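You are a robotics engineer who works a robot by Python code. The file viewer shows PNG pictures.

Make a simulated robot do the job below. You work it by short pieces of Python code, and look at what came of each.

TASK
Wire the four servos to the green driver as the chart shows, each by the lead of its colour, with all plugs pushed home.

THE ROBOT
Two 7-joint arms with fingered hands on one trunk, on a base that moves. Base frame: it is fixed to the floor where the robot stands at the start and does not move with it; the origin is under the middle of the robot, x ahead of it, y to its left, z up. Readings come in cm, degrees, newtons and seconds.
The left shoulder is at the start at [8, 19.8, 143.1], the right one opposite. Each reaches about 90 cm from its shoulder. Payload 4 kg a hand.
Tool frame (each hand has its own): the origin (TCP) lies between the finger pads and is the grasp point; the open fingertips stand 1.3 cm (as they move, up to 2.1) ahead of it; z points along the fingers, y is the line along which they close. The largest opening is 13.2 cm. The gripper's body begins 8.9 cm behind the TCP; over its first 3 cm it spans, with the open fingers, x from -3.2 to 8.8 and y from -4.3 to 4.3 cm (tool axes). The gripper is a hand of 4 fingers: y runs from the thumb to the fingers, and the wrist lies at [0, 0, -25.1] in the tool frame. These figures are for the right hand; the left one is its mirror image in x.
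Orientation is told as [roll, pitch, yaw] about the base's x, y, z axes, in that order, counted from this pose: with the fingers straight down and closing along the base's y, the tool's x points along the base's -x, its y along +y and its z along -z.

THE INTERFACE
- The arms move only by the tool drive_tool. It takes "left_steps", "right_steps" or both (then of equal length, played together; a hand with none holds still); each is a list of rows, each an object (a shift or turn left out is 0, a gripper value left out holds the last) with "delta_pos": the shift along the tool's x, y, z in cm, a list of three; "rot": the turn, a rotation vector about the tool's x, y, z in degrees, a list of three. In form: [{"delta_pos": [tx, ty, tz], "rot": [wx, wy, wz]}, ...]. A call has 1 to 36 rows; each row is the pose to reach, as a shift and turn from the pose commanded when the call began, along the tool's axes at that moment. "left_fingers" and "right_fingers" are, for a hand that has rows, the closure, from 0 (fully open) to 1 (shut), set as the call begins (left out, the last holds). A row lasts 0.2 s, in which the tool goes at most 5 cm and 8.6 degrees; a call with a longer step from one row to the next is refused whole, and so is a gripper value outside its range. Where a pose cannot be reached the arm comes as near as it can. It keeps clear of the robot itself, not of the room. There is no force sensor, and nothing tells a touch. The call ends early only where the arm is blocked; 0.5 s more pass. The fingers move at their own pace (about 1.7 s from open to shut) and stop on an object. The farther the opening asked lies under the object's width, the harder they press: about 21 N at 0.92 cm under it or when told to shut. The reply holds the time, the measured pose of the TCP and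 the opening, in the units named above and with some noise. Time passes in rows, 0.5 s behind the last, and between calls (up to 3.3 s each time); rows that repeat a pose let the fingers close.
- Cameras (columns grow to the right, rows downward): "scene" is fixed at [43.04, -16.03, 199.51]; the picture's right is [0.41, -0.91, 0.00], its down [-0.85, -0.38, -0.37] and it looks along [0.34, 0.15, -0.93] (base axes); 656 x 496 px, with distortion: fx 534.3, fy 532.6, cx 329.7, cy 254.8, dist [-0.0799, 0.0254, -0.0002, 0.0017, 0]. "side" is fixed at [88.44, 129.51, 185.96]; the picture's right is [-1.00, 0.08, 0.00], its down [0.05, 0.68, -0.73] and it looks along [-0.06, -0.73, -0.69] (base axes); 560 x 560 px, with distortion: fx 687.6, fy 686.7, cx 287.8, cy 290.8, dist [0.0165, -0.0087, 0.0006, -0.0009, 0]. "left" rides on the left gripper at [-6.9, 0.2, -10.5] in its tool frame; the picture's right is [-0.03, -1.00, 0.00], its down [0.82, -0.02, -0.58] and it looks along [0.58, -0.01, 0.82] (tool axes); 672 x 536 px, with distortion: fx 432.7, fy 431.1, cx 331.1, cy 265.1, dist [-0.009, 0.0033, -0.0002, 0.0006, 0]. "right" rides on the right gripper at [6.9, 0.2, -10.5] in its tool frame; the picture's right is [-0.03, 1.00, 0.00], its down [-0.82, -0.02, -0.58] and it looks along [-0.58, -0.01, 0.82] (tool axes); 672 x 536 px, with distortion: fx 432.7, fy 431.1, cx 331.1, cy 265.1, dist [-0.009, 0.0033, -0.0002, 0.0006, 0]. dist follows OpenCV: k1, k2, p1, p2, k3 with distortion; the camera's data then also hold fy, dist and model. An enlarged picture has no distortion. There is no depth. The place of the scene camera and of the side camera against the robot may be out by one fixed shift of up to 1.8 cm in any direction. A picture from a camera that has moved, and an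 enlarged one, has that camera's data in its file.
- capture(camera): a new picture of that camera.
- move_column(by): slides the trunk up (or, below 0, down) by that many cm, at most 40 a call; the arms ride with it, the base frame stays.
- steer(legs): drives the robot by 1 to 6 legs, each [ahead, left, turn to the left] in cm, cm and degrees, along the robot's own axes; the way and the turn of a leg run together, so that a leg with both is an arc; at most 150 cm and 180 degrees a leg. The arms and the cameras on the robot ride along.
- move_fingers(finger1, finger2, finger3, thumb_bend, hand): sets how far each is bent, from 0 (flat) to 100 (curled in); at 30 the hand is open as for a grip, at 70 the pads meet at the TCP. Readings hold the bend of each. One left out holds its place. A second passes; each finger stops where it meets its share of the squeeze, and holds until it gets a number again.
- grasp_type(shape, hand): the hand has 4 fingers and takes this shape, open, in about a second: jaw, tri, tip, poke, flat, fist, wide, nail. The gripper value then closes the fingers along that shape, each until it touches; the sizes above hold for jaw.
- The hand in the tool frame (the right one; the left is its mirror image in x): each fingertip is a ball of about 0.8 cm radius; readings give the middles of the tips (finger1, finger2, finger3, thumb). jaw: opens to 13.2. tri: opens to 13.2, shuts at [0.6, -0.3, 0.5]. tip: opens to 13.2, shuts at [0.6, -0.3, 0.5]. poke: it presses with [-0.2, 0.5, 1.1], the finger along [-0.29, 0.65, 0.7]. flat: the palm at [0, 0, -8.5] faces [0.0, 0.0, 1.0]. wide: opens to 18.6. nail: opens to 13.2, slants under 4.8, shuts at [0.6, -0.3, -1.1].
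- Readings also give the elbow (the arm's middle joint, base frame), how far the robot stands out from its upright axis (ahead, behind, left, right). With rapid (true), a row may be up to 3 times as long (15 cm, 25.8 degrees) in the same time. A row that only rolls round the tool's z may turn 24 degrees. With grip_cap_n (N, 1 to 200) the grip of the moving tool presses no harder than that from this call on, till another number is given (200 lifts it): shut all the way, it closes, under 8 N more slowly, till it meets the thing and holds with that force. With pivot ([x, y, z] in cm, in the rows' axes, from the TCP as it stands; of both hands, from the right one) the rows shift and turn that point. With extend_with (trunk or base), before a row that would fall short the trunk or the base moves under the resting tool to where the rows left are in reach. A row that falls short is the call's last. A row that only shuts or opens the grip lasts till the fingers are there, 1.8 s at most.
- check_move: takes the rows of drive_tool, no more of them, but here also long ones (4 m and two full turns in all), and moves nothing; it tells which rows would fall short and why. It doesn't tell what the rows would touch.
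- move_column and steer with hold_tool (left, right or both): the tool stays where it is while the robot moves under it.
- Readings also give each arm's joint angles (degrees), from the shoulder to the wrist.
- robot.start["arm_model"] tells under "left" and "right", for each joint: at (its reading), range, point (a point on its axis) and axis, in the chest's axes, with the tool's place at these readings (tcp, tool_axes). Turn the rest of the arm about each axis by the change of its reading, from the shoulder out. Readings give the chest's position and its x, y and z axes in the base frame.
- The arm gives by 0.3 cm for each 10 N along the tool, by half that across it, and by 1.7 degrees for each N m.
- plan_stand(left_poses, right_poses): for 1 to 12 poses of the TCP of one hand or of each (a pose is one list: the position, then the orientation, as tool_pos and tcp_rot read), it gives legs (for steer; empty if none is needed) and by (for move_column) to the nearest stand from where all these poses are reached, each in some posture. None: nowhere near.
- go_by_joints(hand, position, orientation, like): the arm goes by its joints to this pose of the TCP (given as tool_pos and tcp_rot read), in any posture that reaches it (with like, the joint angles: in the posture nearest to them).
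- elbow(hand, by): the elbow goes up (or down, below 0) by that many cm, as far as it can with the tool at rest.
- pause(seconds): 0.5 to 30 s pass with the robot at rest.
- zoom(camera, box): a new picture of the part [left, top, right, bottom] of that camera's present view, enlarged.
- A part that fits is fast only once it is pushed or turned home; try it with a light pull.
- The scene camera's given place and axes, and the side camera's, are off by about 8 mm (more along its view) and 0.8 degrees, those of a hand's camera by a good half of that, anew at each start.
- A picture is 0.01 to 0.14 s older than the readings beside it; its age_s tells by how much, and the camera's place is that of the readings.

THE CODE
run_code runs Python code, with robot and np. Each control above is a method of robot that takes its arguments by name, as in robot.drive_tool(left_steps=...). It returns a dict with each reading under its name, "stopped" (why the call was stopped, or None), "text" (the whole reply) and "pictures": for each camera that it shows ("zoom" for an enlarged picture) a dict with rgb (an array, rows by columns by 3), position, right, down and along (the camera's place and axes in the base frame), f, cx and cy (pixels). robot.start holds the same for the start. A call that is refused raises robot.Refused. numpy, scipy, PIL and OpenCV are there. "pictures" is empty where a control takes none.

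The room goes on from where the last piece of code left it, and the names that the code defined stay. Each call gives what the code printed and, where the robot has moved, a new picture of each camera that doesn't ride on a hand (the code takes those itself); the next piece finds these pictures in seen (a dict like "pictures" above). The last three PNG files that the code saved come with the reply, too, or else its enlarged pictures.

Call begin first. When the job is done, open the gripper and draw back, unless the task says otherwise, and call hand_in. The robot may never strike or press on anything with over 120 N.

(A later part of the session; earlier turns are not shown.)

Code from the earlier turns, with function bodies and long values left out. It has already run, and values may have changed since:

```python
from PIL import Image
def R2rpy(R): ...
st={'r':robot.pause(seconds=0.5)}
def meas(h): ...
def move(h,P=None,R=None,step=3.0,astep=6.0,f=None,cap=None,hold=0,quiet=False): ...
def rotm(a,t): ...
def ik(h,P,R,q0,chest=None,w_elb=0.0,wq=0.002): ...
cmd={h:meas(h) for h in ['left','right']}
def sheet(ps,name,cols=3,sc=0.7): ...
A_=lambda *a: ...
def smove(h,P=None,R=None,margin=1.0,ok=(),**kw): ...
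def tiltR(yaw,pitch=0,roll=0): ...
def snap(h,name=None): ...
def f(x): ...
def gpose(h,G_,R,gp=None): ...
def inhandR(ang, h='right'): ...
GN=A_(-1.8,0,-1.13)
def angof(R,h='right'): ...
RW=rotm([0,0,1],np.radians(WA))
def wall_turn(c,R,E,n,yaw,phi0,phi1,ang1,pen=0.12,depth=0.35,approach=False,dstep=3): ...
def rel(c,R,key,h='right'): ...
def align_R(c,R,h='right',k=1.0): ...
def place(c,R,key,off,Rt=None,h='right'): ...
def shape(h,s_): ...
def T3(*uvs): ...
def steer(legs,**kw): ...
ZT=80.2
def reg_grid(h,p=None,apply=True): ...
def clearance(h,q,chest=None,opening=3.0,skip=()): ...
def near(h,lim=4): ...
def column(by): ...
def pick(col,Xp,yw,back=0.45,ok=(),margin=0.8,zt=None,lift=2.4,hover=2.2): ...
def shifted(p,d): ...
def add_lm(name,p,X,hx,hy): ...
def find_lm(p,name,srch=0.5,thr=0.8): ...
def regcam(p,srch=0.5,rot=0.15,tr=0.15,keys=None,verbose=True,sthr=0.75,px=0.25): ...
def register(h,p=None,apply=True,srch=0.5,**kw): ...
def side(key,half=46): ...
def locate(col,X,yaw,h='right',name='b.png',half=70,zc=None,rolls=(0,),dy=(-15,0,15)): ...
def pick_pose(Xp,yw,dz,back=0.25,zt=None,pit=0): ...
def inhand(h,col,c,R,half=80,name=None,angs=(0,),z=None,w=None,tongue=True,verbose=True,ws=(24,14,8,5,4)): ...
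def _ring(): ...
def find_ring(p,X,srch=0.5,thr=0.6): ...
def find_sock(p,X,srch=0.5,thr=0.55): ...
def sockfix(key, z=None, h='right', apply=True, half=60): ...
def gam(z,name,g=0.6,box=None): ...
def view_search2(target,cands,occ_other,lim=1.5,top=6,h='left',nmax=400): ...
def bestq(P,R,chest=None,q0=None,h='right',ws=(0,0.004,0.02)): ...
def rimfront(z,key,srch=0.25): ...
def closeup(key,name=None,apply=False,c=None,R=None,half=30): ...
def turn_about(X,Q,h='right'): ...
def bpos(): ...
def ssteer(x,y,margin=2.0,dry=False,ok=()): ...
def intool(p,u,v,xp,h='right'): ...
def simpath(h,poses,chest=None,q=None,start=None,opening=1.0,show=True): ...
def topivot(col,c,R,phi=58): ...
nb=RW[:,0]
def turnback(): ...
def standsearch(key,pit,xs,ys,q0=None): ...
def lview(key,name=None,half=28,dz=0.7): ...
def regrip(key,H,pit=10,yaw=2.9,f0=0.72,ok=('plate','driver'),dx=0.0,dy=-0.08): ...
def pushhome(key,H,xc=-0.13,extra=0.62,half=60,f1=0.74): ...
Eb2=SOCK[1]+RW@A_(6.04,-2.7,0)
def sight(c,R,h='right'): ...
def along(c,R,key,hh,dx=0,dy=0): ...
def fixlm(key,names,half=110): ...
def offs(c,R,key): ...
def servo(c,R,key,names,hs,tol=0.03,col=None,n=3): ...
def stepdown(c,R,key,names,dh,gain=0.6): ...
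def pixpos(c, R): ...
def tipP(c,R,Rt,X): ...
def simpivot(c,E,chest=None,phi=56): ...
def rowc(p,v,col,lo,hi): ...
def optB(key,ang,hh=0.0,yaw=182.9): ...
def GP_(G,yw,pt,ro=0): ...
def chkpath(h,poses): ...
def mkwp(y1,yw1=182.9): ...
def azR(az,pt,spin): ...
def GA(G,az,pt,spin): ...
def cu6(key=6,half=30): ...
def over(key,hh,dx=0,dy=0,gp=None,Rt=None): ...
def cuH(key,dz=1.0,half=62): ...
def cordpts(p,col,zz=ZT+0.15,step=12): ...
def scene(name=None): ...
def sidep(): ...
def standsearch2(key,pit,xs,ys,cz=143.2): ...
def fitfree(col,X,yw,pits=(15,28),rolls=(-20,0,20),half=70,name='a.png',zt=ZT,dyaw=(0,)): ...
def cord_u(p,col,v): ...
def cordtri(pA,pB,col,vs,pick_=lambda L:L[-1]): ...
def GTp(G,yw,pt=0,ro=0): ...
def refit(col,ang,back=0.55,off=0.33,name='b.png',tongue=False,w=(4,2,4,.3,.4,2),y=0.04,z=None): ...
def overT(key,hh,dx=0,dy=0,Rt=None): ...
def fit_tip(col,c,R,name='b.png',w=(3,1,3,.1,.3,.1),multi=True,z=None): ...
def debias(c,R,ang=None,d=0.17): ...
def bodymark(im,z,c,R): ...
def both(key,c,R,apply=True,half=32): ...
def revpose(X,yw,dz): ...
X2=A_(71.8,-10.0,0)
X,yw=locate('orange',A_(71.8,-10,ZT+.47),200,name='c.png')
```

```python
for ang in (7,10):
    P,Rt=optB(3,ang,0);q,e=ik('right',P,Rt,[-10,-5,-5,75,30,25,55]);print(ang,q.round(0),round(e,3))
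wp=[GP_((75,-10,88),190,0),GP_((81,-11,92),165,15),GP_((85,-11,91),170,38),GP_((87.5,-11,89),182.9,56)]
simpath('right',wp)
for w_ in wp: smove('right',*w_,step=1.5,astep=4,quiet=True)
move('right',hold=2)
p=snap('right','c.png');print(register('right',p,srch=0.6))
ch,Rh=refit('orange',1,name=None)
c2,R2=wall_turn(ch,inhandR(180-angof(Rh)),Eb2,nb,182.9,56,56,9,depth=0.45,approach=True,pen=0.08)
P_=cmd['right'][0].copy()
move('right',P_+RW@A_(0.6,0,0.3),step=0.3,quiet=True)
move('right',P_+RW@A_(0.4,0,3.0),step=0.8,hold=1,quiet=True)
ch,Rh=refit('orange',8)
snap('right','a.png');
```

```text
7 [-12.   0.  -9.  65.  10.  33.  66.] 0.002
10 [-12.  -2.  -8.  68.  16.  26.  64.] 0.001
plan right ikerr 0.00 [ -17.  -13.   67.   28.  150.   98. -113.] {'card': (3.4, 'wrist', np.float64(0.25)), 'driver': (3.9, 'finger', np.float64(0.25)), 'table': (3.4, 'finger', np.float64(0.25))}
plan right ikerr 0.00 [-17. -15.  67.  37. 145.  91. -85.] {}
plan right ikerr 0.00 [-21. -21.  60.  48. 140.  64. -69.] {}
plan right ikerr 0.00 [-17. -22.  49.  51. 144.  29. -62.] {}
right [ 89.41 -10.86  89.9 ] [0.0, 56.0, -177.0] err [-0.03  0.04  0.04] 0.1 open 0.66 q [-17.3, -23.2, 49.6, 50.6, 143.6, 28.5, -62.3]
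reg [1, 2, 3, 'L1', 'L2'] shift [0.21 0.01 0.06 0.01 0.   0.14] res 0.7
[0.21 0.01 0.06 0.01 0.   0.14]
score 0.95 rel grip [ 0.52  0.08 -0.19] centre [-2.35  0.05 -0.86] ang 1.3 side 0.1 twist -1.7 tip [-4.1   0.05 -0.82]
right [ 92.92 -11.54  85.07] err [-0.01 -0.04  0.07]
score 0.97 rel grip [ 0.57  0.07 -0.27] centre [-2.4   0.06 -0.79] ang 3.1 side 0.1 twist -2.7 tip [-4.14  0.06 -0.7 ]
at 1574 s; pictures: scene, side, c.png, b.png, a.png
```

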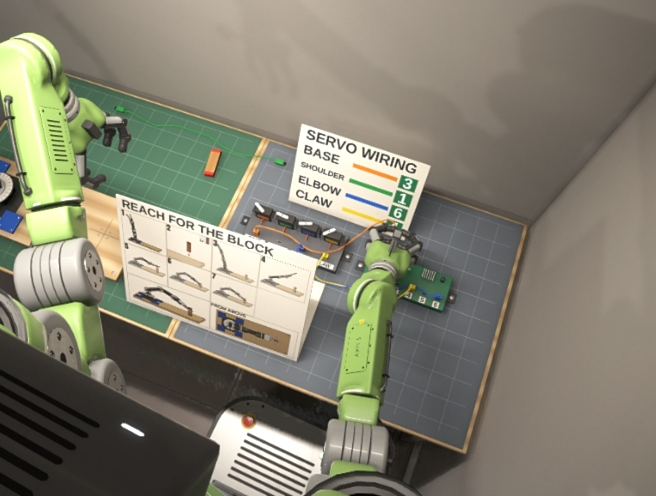

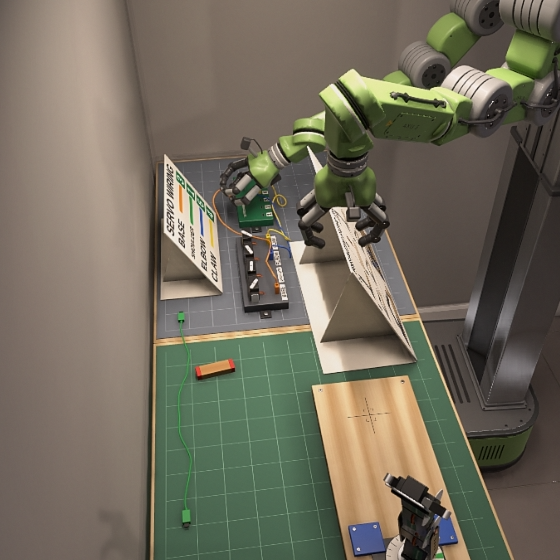

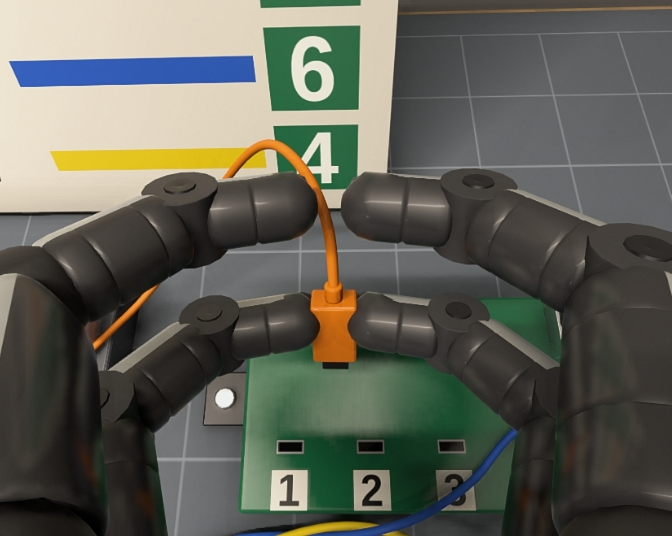

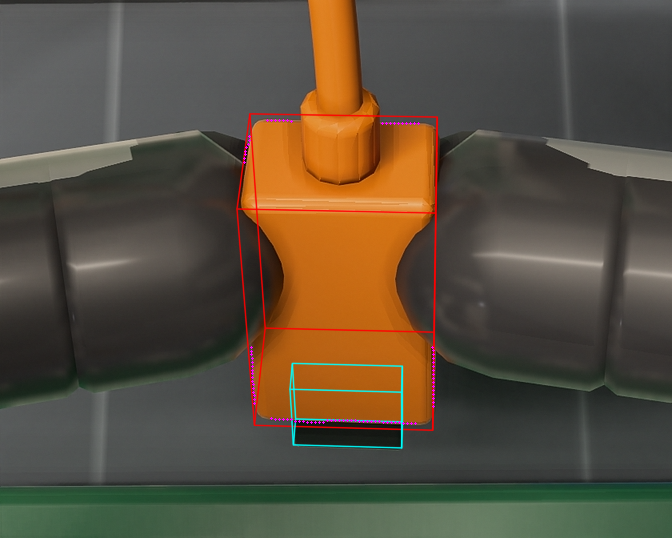

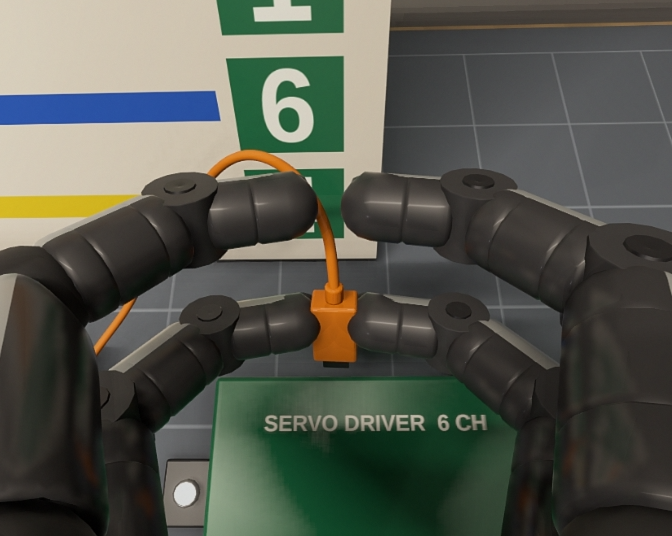

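```python
c2,R2=wall_turn(ch,inhandR(180-angof(Rh)),Eb2,nb,182.9,56,56,15,depth=0.45,approach=True,pen=0.08)
P_=cmd['right'][0].copy()
move('right',P_+RW@A_(0.6,0,0.3),step=0.3,quiet=True)
move('right',P_+RW@A_(0.4,0,3.0),step=0.8,hold=1,quiet=True)
ch,Rh=refit('orange',10)
wp=[GP_((86.5,-11,90),180,62),GP_((85,-12,90),180,74),GP_((83.5,-14.5,89.5),182.9,82),GP_((83.3,-15.7,88.5),182.9,82)]
simpath('right',wp);_=chkpath('right',wp)
```

```text
right [ 92.63 -11.33  85.37] err [-0.05  0.17  0.24]
score 0.97 rel grip [ 0.65  0.03 -0.26] centre [-2.4   0.07 -0.79] ang 4.5 side -0.4 twist -3.3 tip [-4.14  0.06 -0.66]
plan right ikerr 0.00 [-20. -23.  41.  59. 125.  28. -42.] {}
plan right ikerr 0.00 [-21. -16.  17.  73.  86.  24.  -2.] {}
plan right ikerr 0.00 [-15. -11.  -1.  79.  36.  21.  47.] {}
plan right ikerr 0.00 [-12. -10.  -3.  78.  25.  22.  57.] {}
every row is in reach
right fingertips at the last pose, as now bent (base frame): [[83.6, -16.7, 92.1], [83.1, -16.8, 88.5], [83.0, -14.6, 88.5], [83.5, -14.6, 92.2]]
at 1579 s; pictures: scene, side, b.png
```

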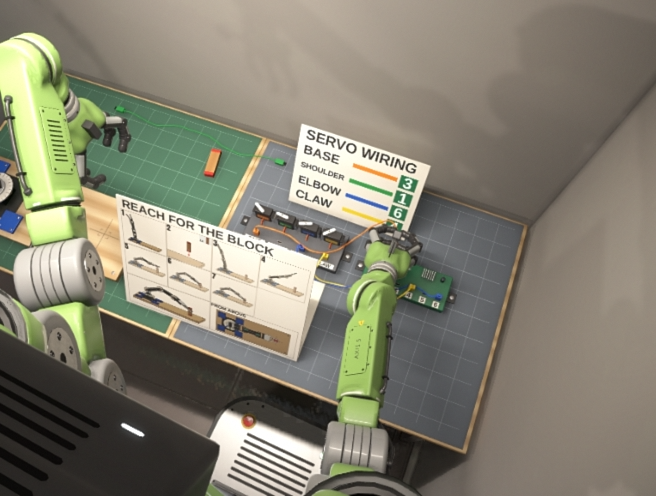

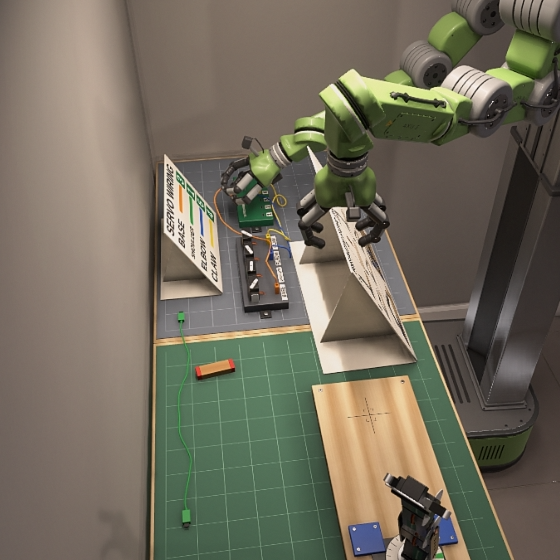

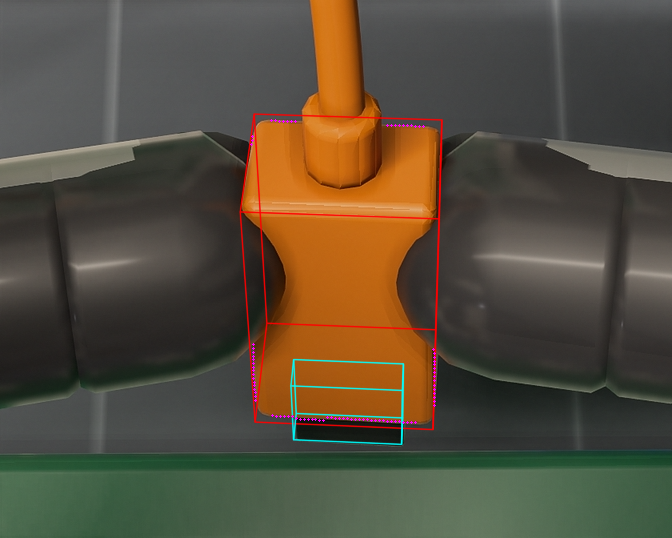

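```python
import inspect
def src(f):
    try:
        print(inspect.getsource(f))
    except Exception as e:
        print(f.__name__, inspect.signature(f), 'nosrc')
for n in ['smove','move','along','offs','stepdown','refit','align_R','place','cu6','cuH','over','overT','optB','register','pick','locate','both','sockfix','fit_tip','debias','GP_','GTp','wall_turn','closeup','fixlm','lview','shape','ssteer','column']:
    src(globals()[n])
print(ch,angof(Rh)); print(meas('right'))
```

```text
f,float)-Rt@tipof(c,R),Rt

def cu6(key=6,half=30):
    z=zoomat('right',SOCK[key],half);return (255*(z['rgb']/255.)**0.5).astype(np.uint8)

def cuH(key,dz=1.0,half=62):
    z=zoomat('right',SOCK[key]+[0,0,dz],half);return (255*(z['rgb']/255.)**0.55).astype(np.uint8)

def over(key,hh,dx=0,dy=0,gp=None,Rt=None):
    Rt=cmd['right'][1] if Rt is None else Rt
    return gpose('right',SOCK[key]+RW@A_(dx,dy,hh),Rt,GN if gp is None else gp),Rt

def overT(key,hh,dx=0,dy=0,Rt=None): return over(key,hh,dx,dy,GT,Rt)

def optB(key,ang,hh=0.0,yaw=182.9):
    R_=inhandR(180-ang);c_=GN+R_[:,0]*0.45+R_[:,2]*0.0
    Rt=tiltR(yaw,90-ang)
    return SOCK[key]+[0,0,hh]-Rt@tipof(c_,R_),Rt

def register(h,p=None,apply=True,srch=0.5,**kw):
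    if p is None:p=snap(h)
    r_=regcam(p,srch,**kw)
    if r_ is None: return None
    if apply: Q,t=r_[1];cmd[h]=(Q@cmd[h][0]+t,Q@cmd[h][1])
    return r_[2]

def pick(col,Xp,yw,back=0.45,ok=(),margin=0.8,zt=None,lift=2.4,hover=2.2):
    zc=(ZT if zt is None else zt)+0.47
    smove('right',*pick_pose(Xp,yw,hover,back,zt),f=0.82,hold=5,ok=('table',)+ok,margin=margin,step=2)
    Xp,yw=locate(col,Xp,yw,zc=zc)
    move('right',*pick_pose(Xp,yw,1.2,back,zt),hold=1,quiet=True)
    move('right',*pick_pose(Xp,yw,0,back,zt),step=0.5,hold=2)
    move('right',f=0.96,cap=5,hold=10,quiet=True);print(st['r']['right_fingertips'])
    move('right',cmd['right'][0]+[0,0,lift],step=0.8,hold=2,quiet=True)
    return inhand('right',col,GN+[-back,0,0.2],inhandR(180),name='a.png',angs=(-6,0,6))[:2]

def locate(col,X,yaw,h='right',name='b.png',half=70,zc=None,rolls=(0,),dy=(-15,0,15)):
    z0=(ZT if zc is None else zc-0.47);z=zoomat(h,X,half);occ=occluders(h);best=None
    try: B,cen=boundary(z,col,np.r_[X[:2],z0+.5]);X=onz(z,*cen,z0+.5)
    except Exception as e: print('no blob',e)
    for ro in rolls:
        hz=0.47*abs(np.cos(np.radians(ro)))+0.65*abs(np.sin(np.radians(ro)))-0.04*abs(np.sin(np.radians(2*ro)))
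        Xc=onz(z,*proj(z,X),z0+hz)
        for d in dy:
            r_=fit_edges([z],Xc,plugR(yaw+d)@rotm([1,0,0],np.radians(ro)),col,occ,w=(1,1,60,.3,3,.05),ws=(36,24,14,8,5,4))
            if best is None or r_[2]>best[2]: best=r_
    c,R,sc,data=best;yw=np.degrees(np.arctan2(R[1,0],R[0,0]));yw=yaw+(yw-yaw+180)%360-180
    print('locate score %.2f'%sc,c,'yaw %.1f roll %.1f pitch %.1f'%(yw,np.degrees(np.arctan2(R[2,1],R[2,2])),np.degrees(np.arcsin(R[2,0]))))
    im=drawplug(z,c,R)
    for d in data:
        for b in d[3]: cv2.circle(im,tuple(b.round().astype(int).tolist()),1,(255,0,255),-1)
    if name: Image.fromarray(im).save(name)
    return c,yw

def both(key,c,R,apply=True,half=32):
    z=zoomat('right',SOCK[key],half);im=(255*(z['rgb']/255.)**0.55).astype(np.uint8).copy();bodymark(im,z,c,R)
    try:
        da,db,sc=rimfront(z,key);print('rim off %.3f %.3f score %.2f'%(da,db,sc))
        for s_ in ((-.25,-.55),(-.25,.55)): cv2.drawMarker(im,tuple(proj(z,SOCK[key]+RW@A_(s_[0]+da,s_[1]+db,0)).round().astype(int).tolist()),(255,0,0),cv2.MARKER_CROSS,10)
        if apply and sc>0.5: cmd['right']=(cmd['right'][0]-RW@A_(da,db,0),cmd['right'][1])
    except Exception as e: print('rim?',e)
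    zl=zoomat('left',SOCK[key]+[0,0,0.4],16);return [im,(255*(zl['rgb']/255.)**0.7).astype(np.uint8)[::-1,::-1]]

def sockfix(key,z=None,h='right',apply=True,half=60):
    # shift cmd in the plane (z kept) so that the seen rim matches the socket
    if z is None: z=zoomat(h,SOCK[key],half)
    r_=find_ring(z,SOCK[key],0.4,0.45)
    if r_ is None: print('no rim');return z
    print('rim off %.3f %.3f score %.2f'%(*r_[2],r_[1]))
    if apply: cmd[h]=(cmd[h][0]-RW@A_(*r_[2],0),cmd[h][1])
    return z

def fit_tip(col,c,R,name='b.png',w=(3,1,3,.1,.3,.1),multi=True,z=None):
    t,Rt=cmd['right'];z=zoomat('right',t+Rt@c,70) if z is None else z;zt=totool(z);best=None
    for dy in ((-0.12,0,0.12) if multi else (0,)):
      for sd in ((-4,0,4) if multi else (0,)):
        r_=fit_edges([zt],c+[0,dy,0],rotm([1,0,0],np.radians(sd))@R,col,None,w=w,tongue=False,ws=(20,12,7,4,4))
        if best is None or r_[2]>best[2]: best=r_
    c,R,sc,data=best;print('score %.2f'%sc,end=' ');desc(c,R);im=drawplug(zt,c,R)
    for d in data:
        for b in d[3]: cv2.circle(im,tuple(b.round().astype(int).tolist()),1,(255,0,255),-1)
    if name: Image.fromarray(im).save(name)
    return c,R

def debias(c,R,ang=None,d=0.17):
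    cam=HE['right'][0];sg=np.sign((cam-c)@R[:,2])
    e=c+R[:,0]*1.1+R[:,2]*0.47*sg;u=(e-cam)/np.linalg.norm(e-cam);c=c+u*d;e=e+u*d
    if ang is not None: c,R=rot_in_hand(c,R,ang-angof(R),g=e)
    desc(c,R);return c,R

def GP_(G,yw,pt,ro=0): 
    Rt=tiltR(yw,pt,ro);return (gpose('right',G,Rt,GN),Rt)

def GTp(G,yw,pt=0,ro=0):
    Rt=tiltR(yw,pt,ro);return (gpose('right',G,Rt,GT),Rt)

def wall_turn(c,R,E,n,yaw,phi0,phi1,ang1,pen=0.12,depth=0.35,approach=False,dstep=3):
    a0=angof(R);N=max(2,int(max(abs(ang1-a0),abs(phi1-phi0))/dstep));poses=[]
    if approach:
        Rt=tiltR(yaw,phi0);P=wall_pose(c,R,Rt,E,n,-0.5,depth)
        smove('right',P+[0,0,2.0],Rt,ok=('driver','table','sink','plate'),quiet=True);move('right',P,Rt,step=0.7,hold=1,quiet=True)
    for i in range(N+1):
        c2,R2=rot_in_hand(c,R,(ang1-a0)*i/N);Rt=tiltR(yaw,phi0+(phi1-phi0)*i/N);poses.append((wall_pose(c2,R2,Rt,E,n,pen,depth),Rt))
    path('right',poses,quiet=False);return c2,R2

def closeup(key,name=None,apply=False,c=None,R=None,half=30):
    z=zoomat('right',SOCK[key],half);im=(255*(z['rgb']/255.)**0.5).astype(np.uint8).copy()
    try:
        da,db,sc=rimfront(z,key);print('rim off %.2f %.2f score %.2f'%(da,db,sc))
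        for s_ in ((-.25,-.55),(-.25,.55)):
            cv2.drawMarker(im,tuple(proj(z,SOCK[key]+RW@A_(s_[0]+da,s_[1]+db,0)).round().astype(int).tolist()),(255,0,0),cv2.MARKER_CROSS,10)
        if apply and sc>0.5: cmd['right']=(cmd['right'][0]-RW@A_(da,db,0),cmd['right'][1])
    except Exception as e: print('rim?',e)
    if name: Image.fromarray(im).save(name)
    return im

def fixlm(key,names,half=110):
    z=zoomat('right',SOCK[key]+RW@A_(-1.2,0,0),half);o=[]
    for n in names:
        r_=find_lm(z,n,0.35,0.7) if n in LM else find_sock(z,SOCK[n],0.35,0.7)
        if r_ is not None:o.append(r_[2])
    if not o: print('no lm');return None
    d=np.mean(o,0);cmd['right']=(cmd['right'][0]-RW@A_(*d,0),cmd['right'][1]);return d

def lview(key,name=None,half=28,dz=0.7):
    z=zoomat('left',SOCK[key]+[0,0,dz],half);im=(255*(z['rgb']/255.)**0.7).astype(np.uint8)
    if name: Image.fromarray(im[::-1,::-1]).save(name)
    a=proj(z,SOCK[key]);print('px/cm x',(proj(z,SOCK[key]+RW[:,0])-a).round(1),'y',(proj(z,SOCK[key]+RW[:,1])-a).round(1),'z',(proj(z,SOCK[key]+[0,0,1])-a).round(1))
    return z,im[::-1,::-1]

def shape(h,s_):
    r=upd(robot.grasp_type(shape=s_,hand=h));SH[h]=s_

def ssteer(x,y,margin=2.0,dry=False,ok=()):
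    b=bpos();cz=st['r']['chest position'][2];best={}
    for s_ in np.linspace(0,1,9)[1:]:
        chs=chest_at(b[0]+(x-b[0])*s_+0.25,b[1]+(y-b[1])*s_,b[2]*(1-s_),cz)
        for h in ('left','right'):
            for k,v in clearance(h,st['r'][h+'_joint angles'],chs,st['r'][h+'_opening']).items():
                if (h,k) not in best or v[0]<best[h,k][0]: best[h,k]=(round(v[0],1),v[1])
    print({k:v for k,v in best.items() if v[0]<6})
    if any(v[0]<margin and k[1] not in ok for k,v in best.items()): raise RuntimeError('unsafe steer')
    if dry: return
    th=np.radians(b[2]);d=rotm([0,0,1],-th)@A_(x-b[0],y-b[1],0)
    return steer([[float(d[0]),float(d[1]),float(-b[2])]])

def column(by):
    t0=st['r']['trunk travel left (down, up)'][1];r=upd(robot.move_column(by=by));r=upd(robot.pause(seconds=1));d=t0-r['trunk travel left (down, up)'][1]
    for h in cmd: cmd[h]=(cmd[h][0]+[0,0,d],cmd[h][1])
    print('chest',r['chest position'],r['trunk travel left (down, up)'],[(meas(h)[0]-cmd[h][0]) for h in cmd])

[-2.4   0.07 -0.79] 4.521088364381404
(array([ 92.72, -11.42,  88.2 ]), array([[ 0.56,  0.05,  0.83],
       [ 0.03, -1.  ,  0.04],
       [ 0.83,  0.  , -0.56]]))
at 1579 s; pictures: none, as the robot has not moved
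```

```python
for P,R in wp:
    smove('right',P,R,step=1.2,astep=3,ok=('driver',))
print(register('right'))
ch,Rh=refit('orange',5)
rel(ch,Rh,3)
Image.fromarray(gam(snap('right')['rgb']) if False else snap('right')['rgb']).save('a.png')
```

```text
right [ 88.07 -10.98  91.16] [-0.3, 61.8, 179.7] err [-0.27  0.02  0.1 ] 0.25 open 0.61 q [-20.5, -24.2, 42.3, 59.5, 125.2, 28.5, -42.3]
right [ 86.24 -12.    91.48] [-0.1, 73.7, 179.9] err [-0.34  0.    0.06] 0.3 open 0.63 q [-21.4, -17.4, 17.7, 73.6, 87.2, 23.8, -3.1]
right [ 84.62 -14.49  91.13] [2.1, 81.9, -175.0] err [-0.25 -0.06  0.  ] 0.31 open 0.63 q [-15.0, -10.5, -2.7, 80.9, 35.7, 21.2, 46.5]
right [ 84.35 -15.61  90.21] [1.9, 81.9, -175.1] err [-0.32  0.02  0.08] 0.31 open 0.63 q [-12.3, -9.5, -4.4, 79.7, 25.3, 21.5, 56.3]
reg [2, 3, 'L2'] shift [-0.06 -0.04  0.07 -0.03 -0.01  0.03] res 0.4
[-0.06 -0.04  0.07 -0.03 -0.01  0.03]
score 0.99 rel grip [ 0.66  0.05 -0.28] centre [-2.4   0.09 -0.78] ang 4.8 side -0.2 twist -3.4 tip [-4.14  0.09 -0.63]
tip-socket [-0.969, -0.091, 3.794] lean x -3.2 y 0.2 yaw -3.4
at 1584 s; pictures: scene, side, b.png, a.png
```

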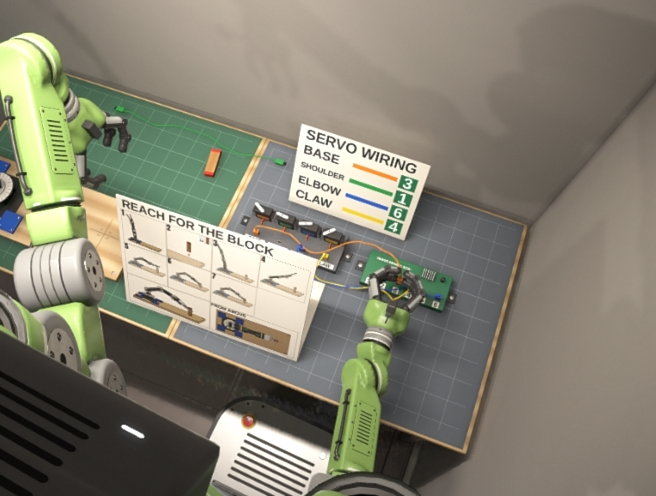

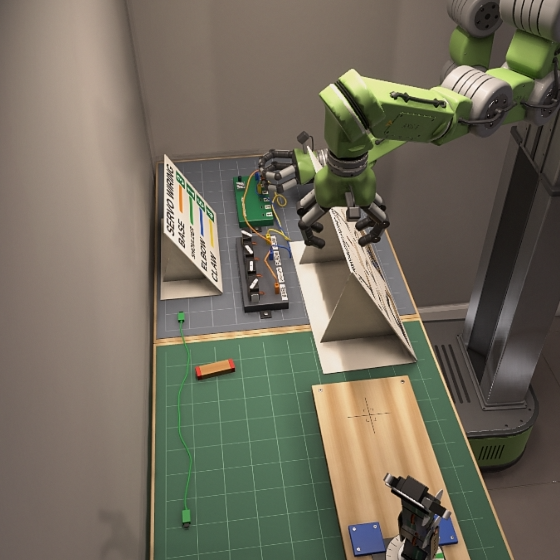

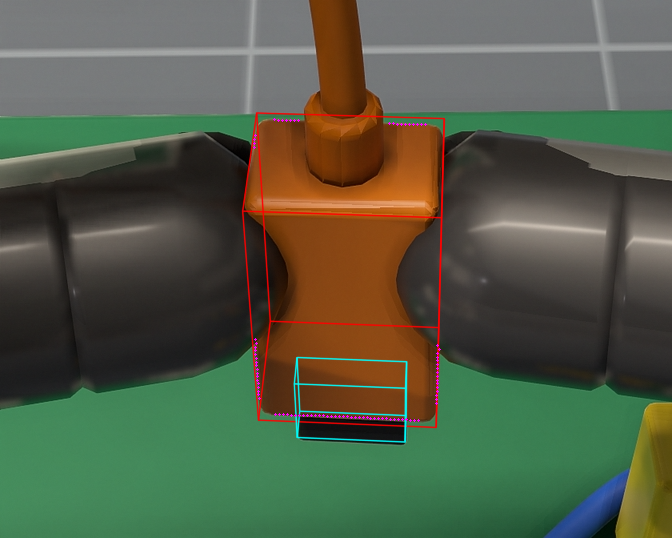

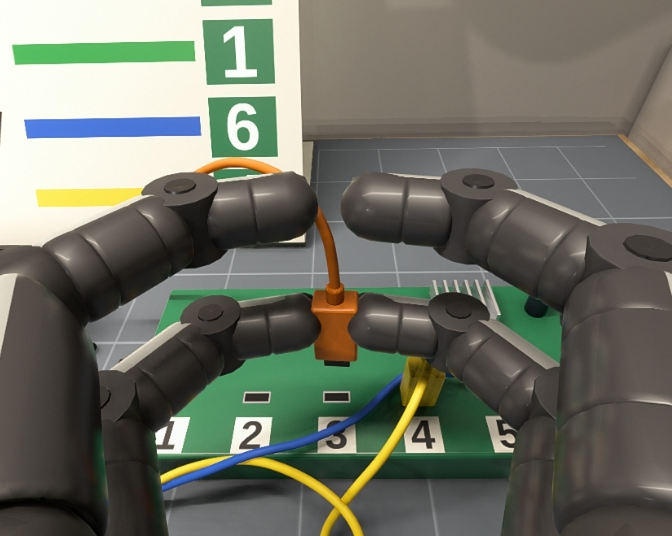

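```python
Rt=align_R(ch,Rh);Rt=rotm(RW[:,1],np.radians(1.5))@Rt;print(R2rpy(Rt))
P,_=place(ch,Rh,1,(-1.6,0,3.6),Rt)
smove('right',P,Rt,step=1.0,astep=2,ok=('driver',),hold=2)
print(register('right'))
ch,Rh=refit('orange',5)
smove('right',*along(ch,Rh,1,0.9),step=0.6,ok=('driver','table'),hold=3)
print(register('right'))
ch,Rh=refit('orange',5)
rel(ch,Rh,1);print(offs(ch,Rh,1))
Image.fromarray(snap('right')['rgb']).save('a.png');Image.fromarray(cu6(1,40)).save('c.png')
```

```text
[   1.03   83.75 -172.64]
right [83.23 -9.3  89.93] [2.5, 83.8, -171.3] err [-0.28 -0.14 -0.11] 0.21 open 0.62 q [-24.9, -7.8, -4.0, 75.6, 37.1, 31.2, 42.2]
reg [1, 2, 'L1'] shift [ 0.03 -0.04  0.03  0.02  0.   -0.04] res 0.3
[ 0.03 -0.04  0.03  0.02  0.   -0.04]
score 0.97 rel grip [ 0.65  0.04 -0.28] centre [-2.39  0.09 -0.77] ang 4.8 side -0.2 twist -3.2 tip [-4.13  0.09 -0.63]
right [84.   -9.06 87.38] [2.6, 83.7, -171.2] err [-0.47  0.1   0.05] 0.21 open 0.62 q [-24.2, -1.8, -6.9, 66.6, 27.5, 35.9, 49.9]
   near {'driver': (2.4, 'finger')}
reg ['L1', 'L2', 'txt'] shift [-0.1   0.06  0.08  0.02 -0.08 -0.12] res 0.5
[-0.1   0.06  0.08  0.02 -0.08 -0.12]
score 0.97 rel grip [ 0.64  0.05 -0.27] centre [-2.38  0.09 -0.78] ang 4.9 side -0.3 twist -3.0 tip [-4.13  0.08 -0.63]
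tip-socket [-0.748, 0.016, 0.99] lean x -1.3 y 0.2 yaw 0.3
(array([-0.04,  0.07,  0.  ]), np.float64(0.9899091318576438))
at 1588 s; pictures: scene, side, b.png, a.png, c.png
```

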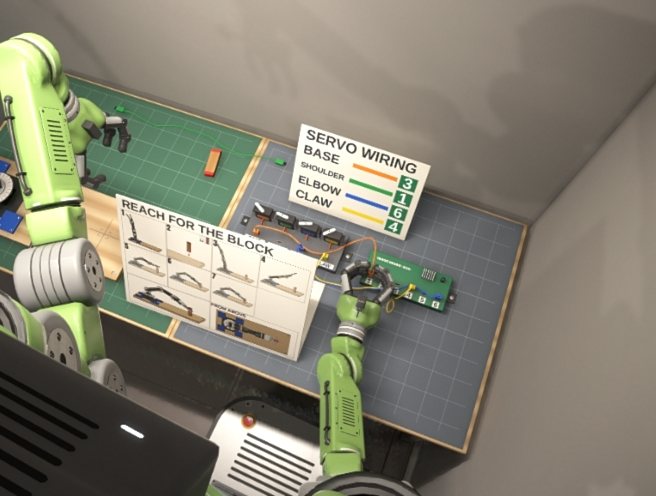

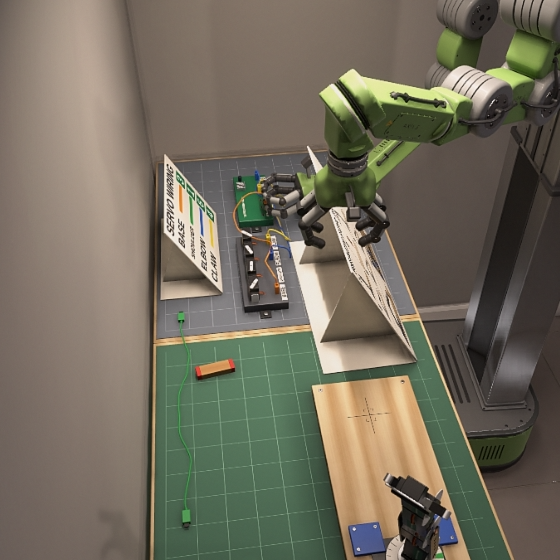

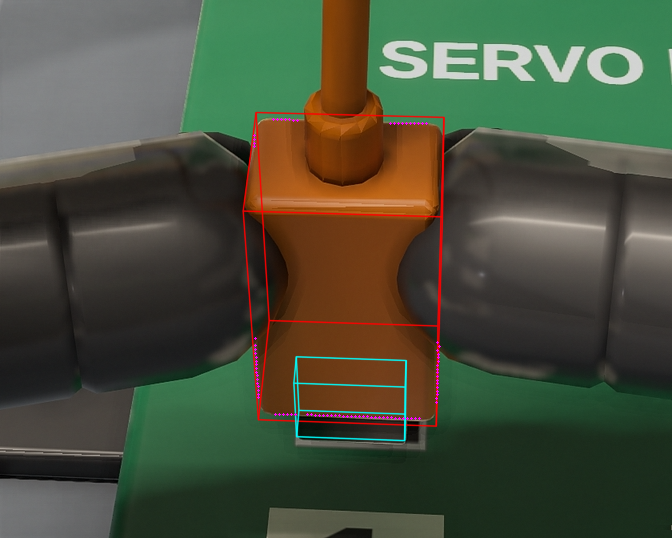

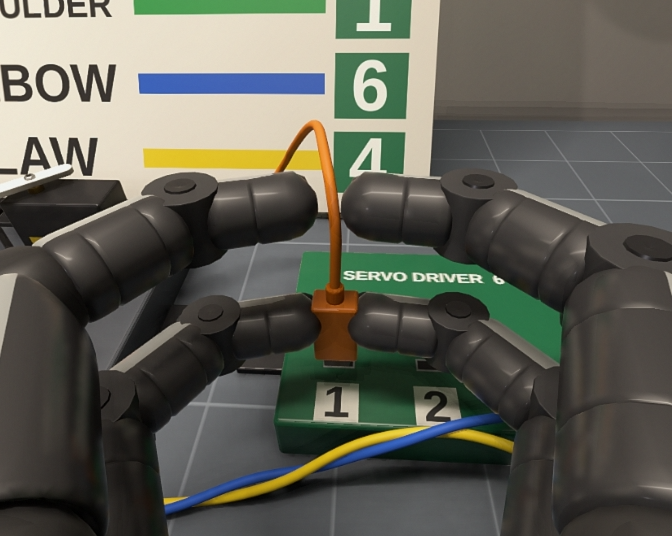

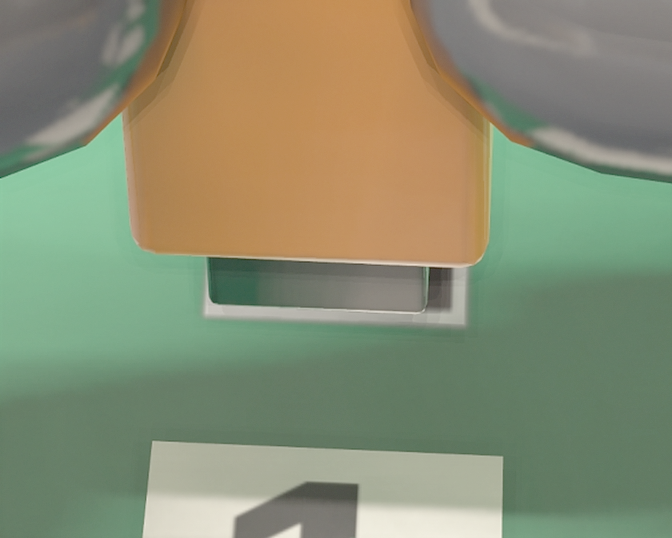

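```python
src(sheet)
ims=[]
for dh in (0.35,0.3,0.17):
    stepdown(ch,Rh,1,['L1','L2'],dh);ims.append(cu6(1,30))
sheet(ims,'a.png') if False else Image.fromarray(np.hstack(ims)).save('a.png')
```

```text
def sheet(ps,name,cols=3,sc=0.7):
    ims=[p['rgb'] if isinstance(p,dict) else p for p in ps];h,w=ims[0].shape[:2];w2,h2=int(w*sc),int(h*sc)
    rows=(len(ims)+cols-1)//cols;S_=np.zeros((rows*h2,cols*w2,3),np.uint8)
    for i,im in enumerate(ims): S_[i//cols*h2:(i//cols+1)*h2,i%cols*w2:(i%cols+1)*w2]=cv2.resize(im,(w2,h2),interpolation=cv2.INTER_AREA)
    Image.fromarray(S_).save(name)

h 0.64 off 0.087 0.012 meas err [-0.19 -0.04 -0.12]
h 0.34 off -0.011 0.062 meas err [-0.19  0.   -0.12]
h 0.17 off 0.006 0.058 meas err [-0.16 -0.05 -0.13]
at 1592 s; pictures: scene, side
```

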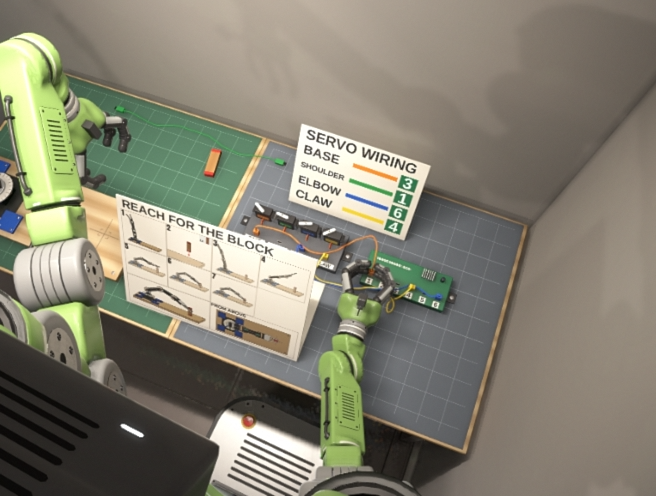

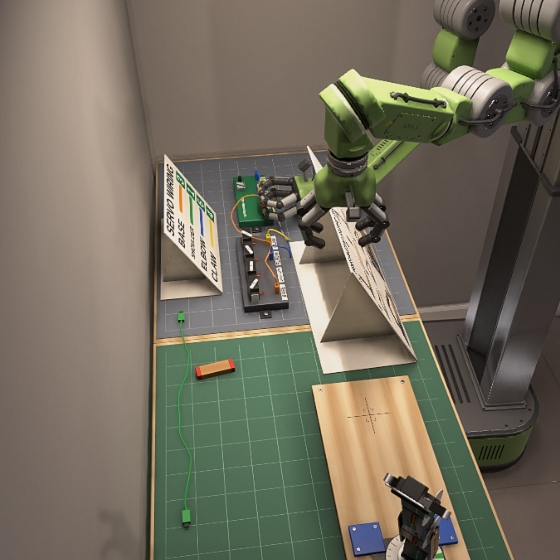

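```python
sheet(ims,'a.png',3,0.6);Image.fromarray(ims[-1]).save('c.png')
```

```text
at 1592 s; pictures: a.png, c.png
```

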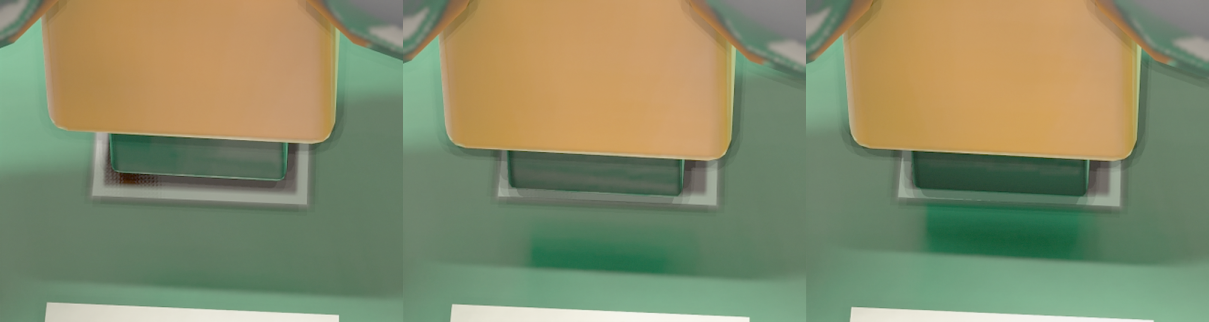

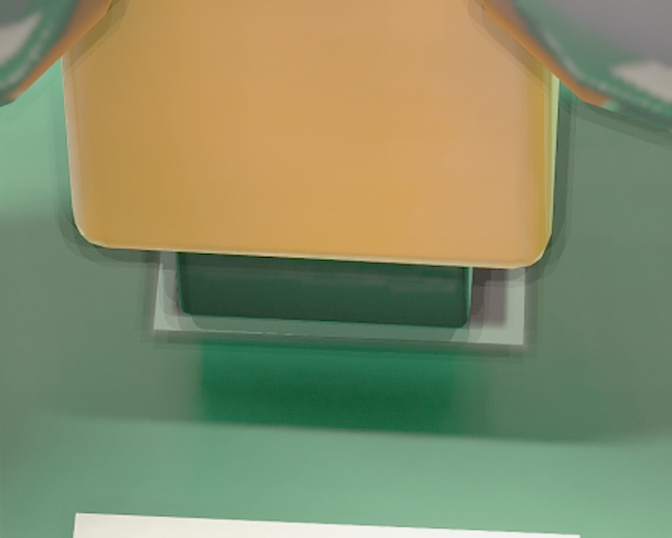

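```python
d=sight(ch,Rh);print(d);ims=[]
move('right',cmd['right'][0]+RW@(d*0.09+A_(0.06,-0.045,0)),step=0.1,hold=2,quiet=True);ims.append(cu6(1,30))
move('right',cmd['right'][0]+RW@(d*0.08+A_(0.0,0,0)),step=0.1,hold=2,quiet=True);ims.append(cu6(1,30))
sheet(ims,'a.png',2,0.9)
```

```text
[ 0.72  0.06 -1.  ]
at 1594 s; pictures: scene, side, a.png
```

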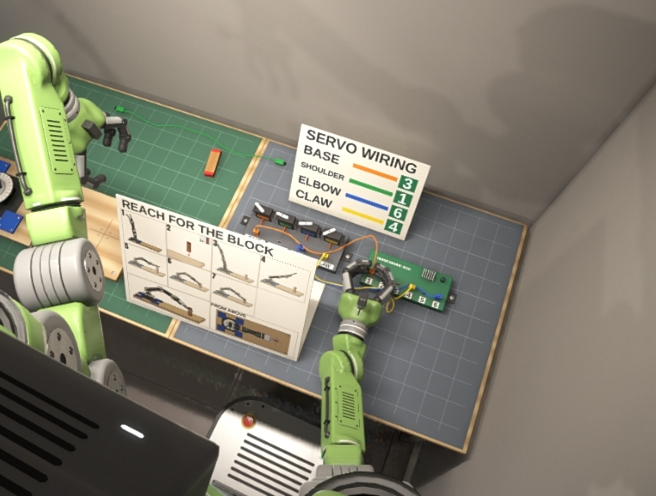

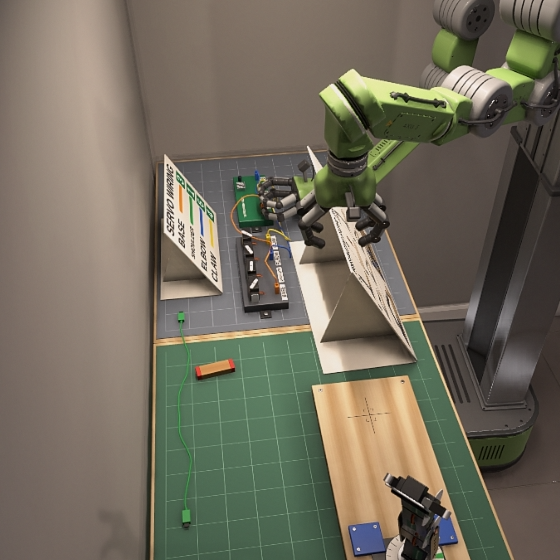

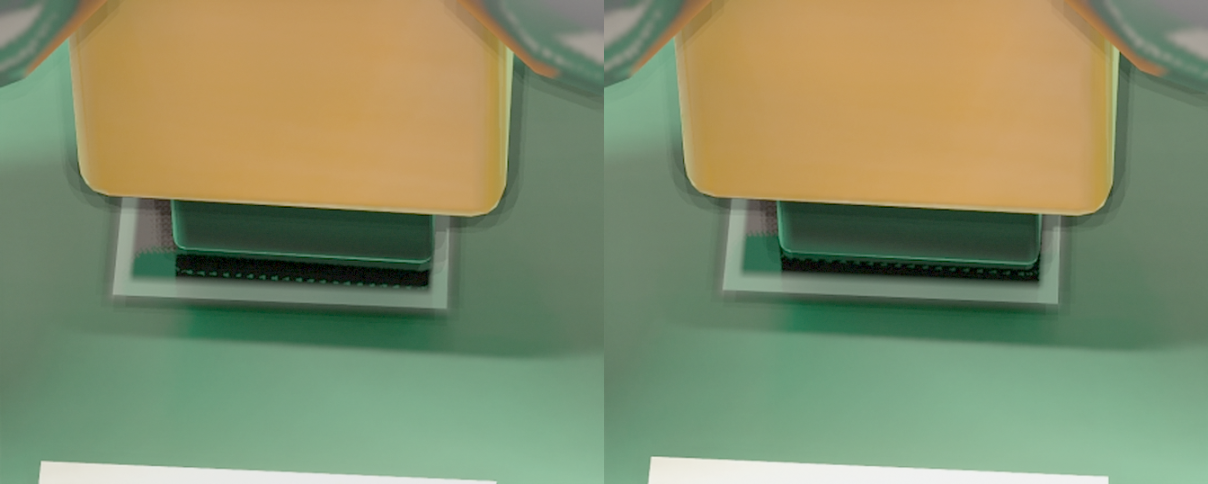

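```python
ims=[]
move('right',cmd['right'][0]+RW@A_(0.0,0.03,0),step=0.1,hold=2,quiet=True);ims.append(cu6(1,30))
move('right',f=0.97,cap=16,hold=4,quiet=True);ims.append(cu6(1,30))
sheet(ims,'a.png',2,0.9);print(st['r']['right_fingertips'])
```

```text
[[1.74, 1.05, -1.11], [-1.79, 1.24, -1.0], [-1.79, -1.16, -1.1], [1.96, -0.96, -1.15]]
at 1596 s; pictures: scene, side, a.png
```

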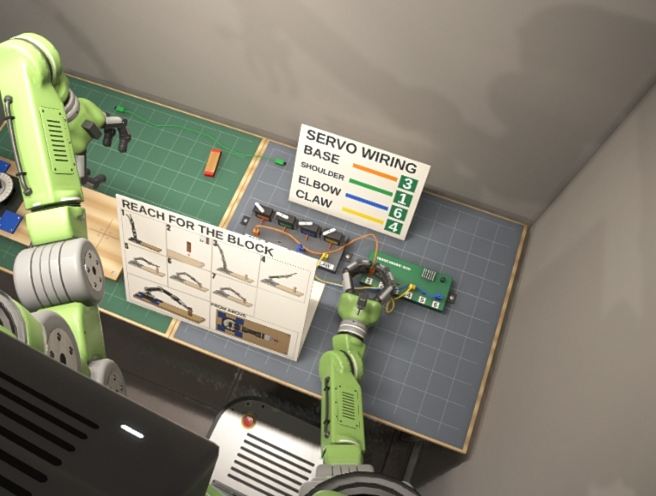

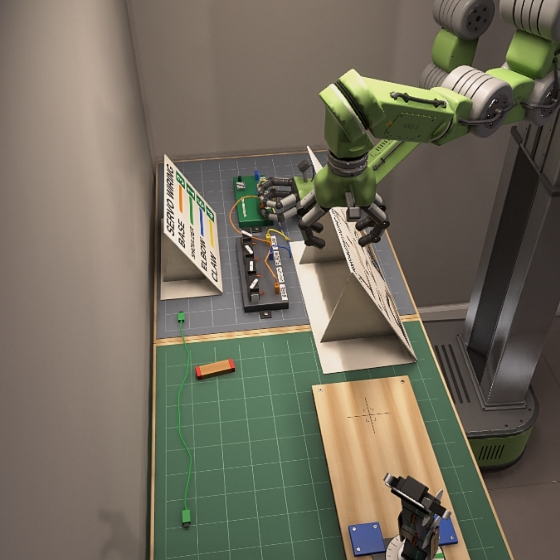

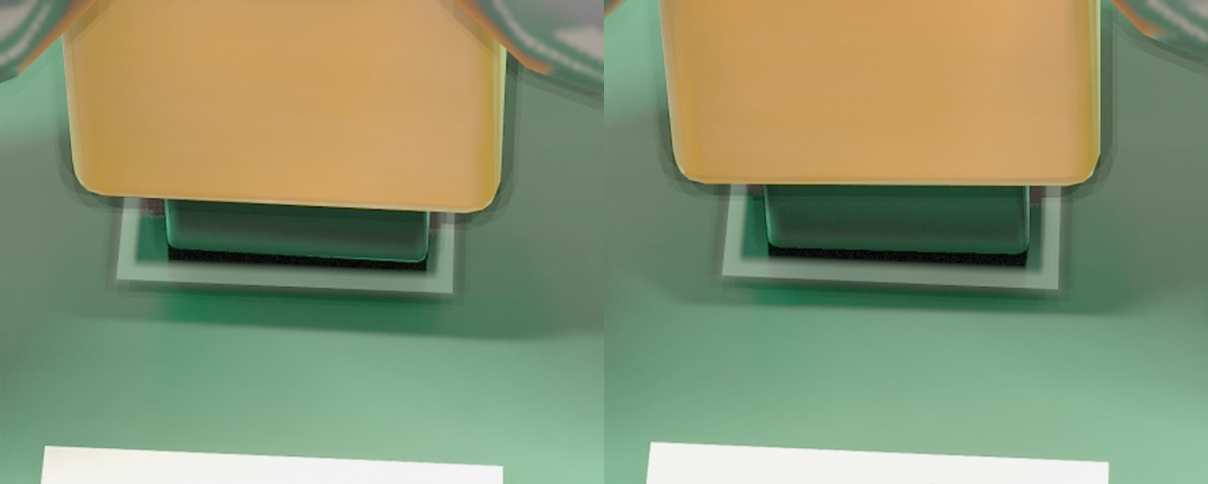

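```python
ims=[];Pm=cmd['right'][0].copy()
for dz in (0.25,0.5):
    move('right',Pm+RW@A_(0.0,0,-dz),step=0.1,hold=1,quiet=True);ims.append(cu6(1,30))
sheet(ims,'a.png',2,0.9);print(st['r']['right_fingertips'])
c2,R2=refit('orange',8)
```

```text
[[1.74, 1.05, -1.11], [-1.79, 1.24, -1.0], [-1.79, -1.16, -1.1], [1.96, -0.96, -1.15]]
score 0.94 rel grip [ 0.5   0.02 -0.27] centre [-2.29  0.08 -0.78] ang 0.1 side 0.6 twist -1.8 tip [-4.04  0.09 -0.78]
at 1599 s; pictures: scene, side, a.png, b.png
```

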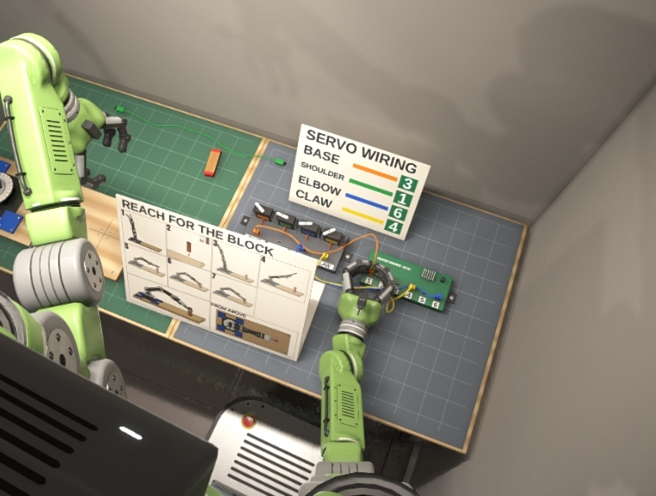

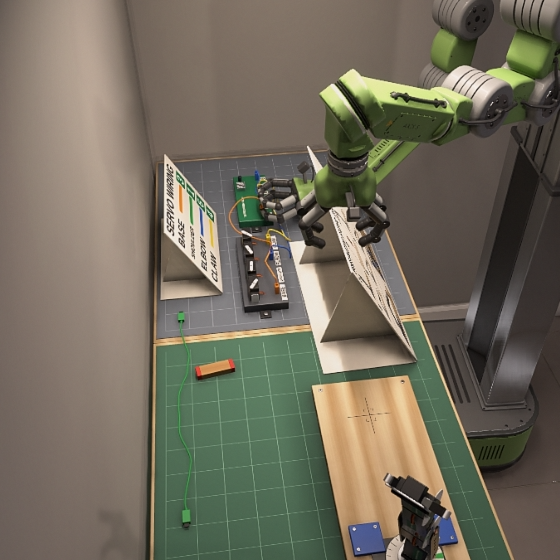

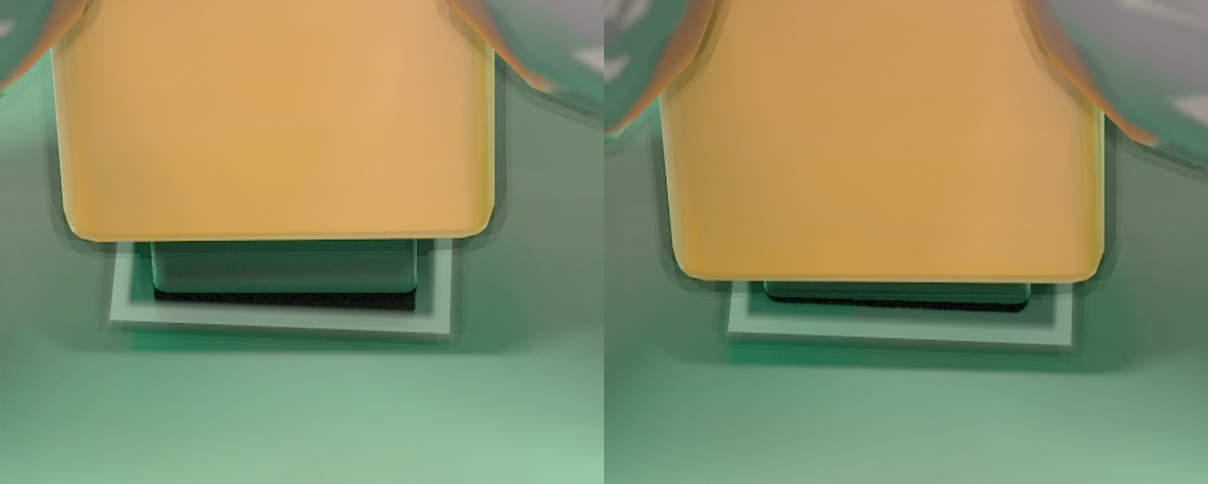

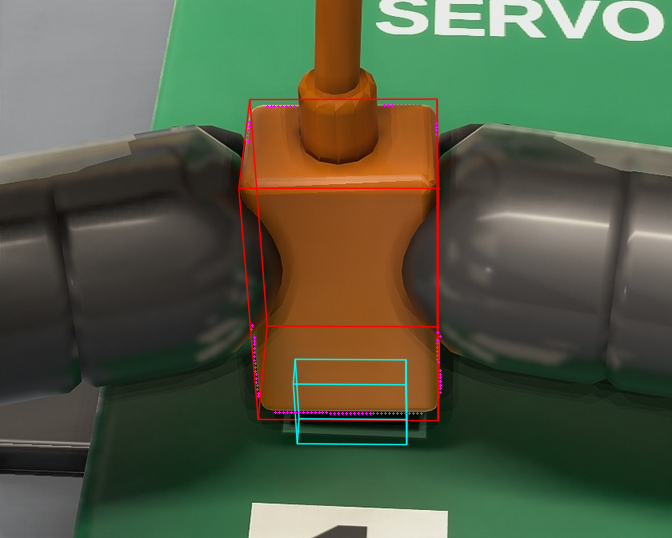

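```python
ims=[]
for dx,dz in ((-0.08,0.68),(-0.12,0.85)):
    move('right',Pm+RW@A_(dx,0,-dz),step=0.1,hold=1,quiet=True);ims.append(cu6(1,30))
sheet(ims,'a.png',2,0.9)
c2,R2=refit('orange',3)
```

```text
score 0.91 rel grip [ 0.31  0.16 -0.08] centre [-2.09  0.09 -1.01] ang 4.6 side -0.0 twist -2.3 tip [-3.83  0.09 -0.87]
at 1601 s; pictures: scene, side, a.png, b.png
```

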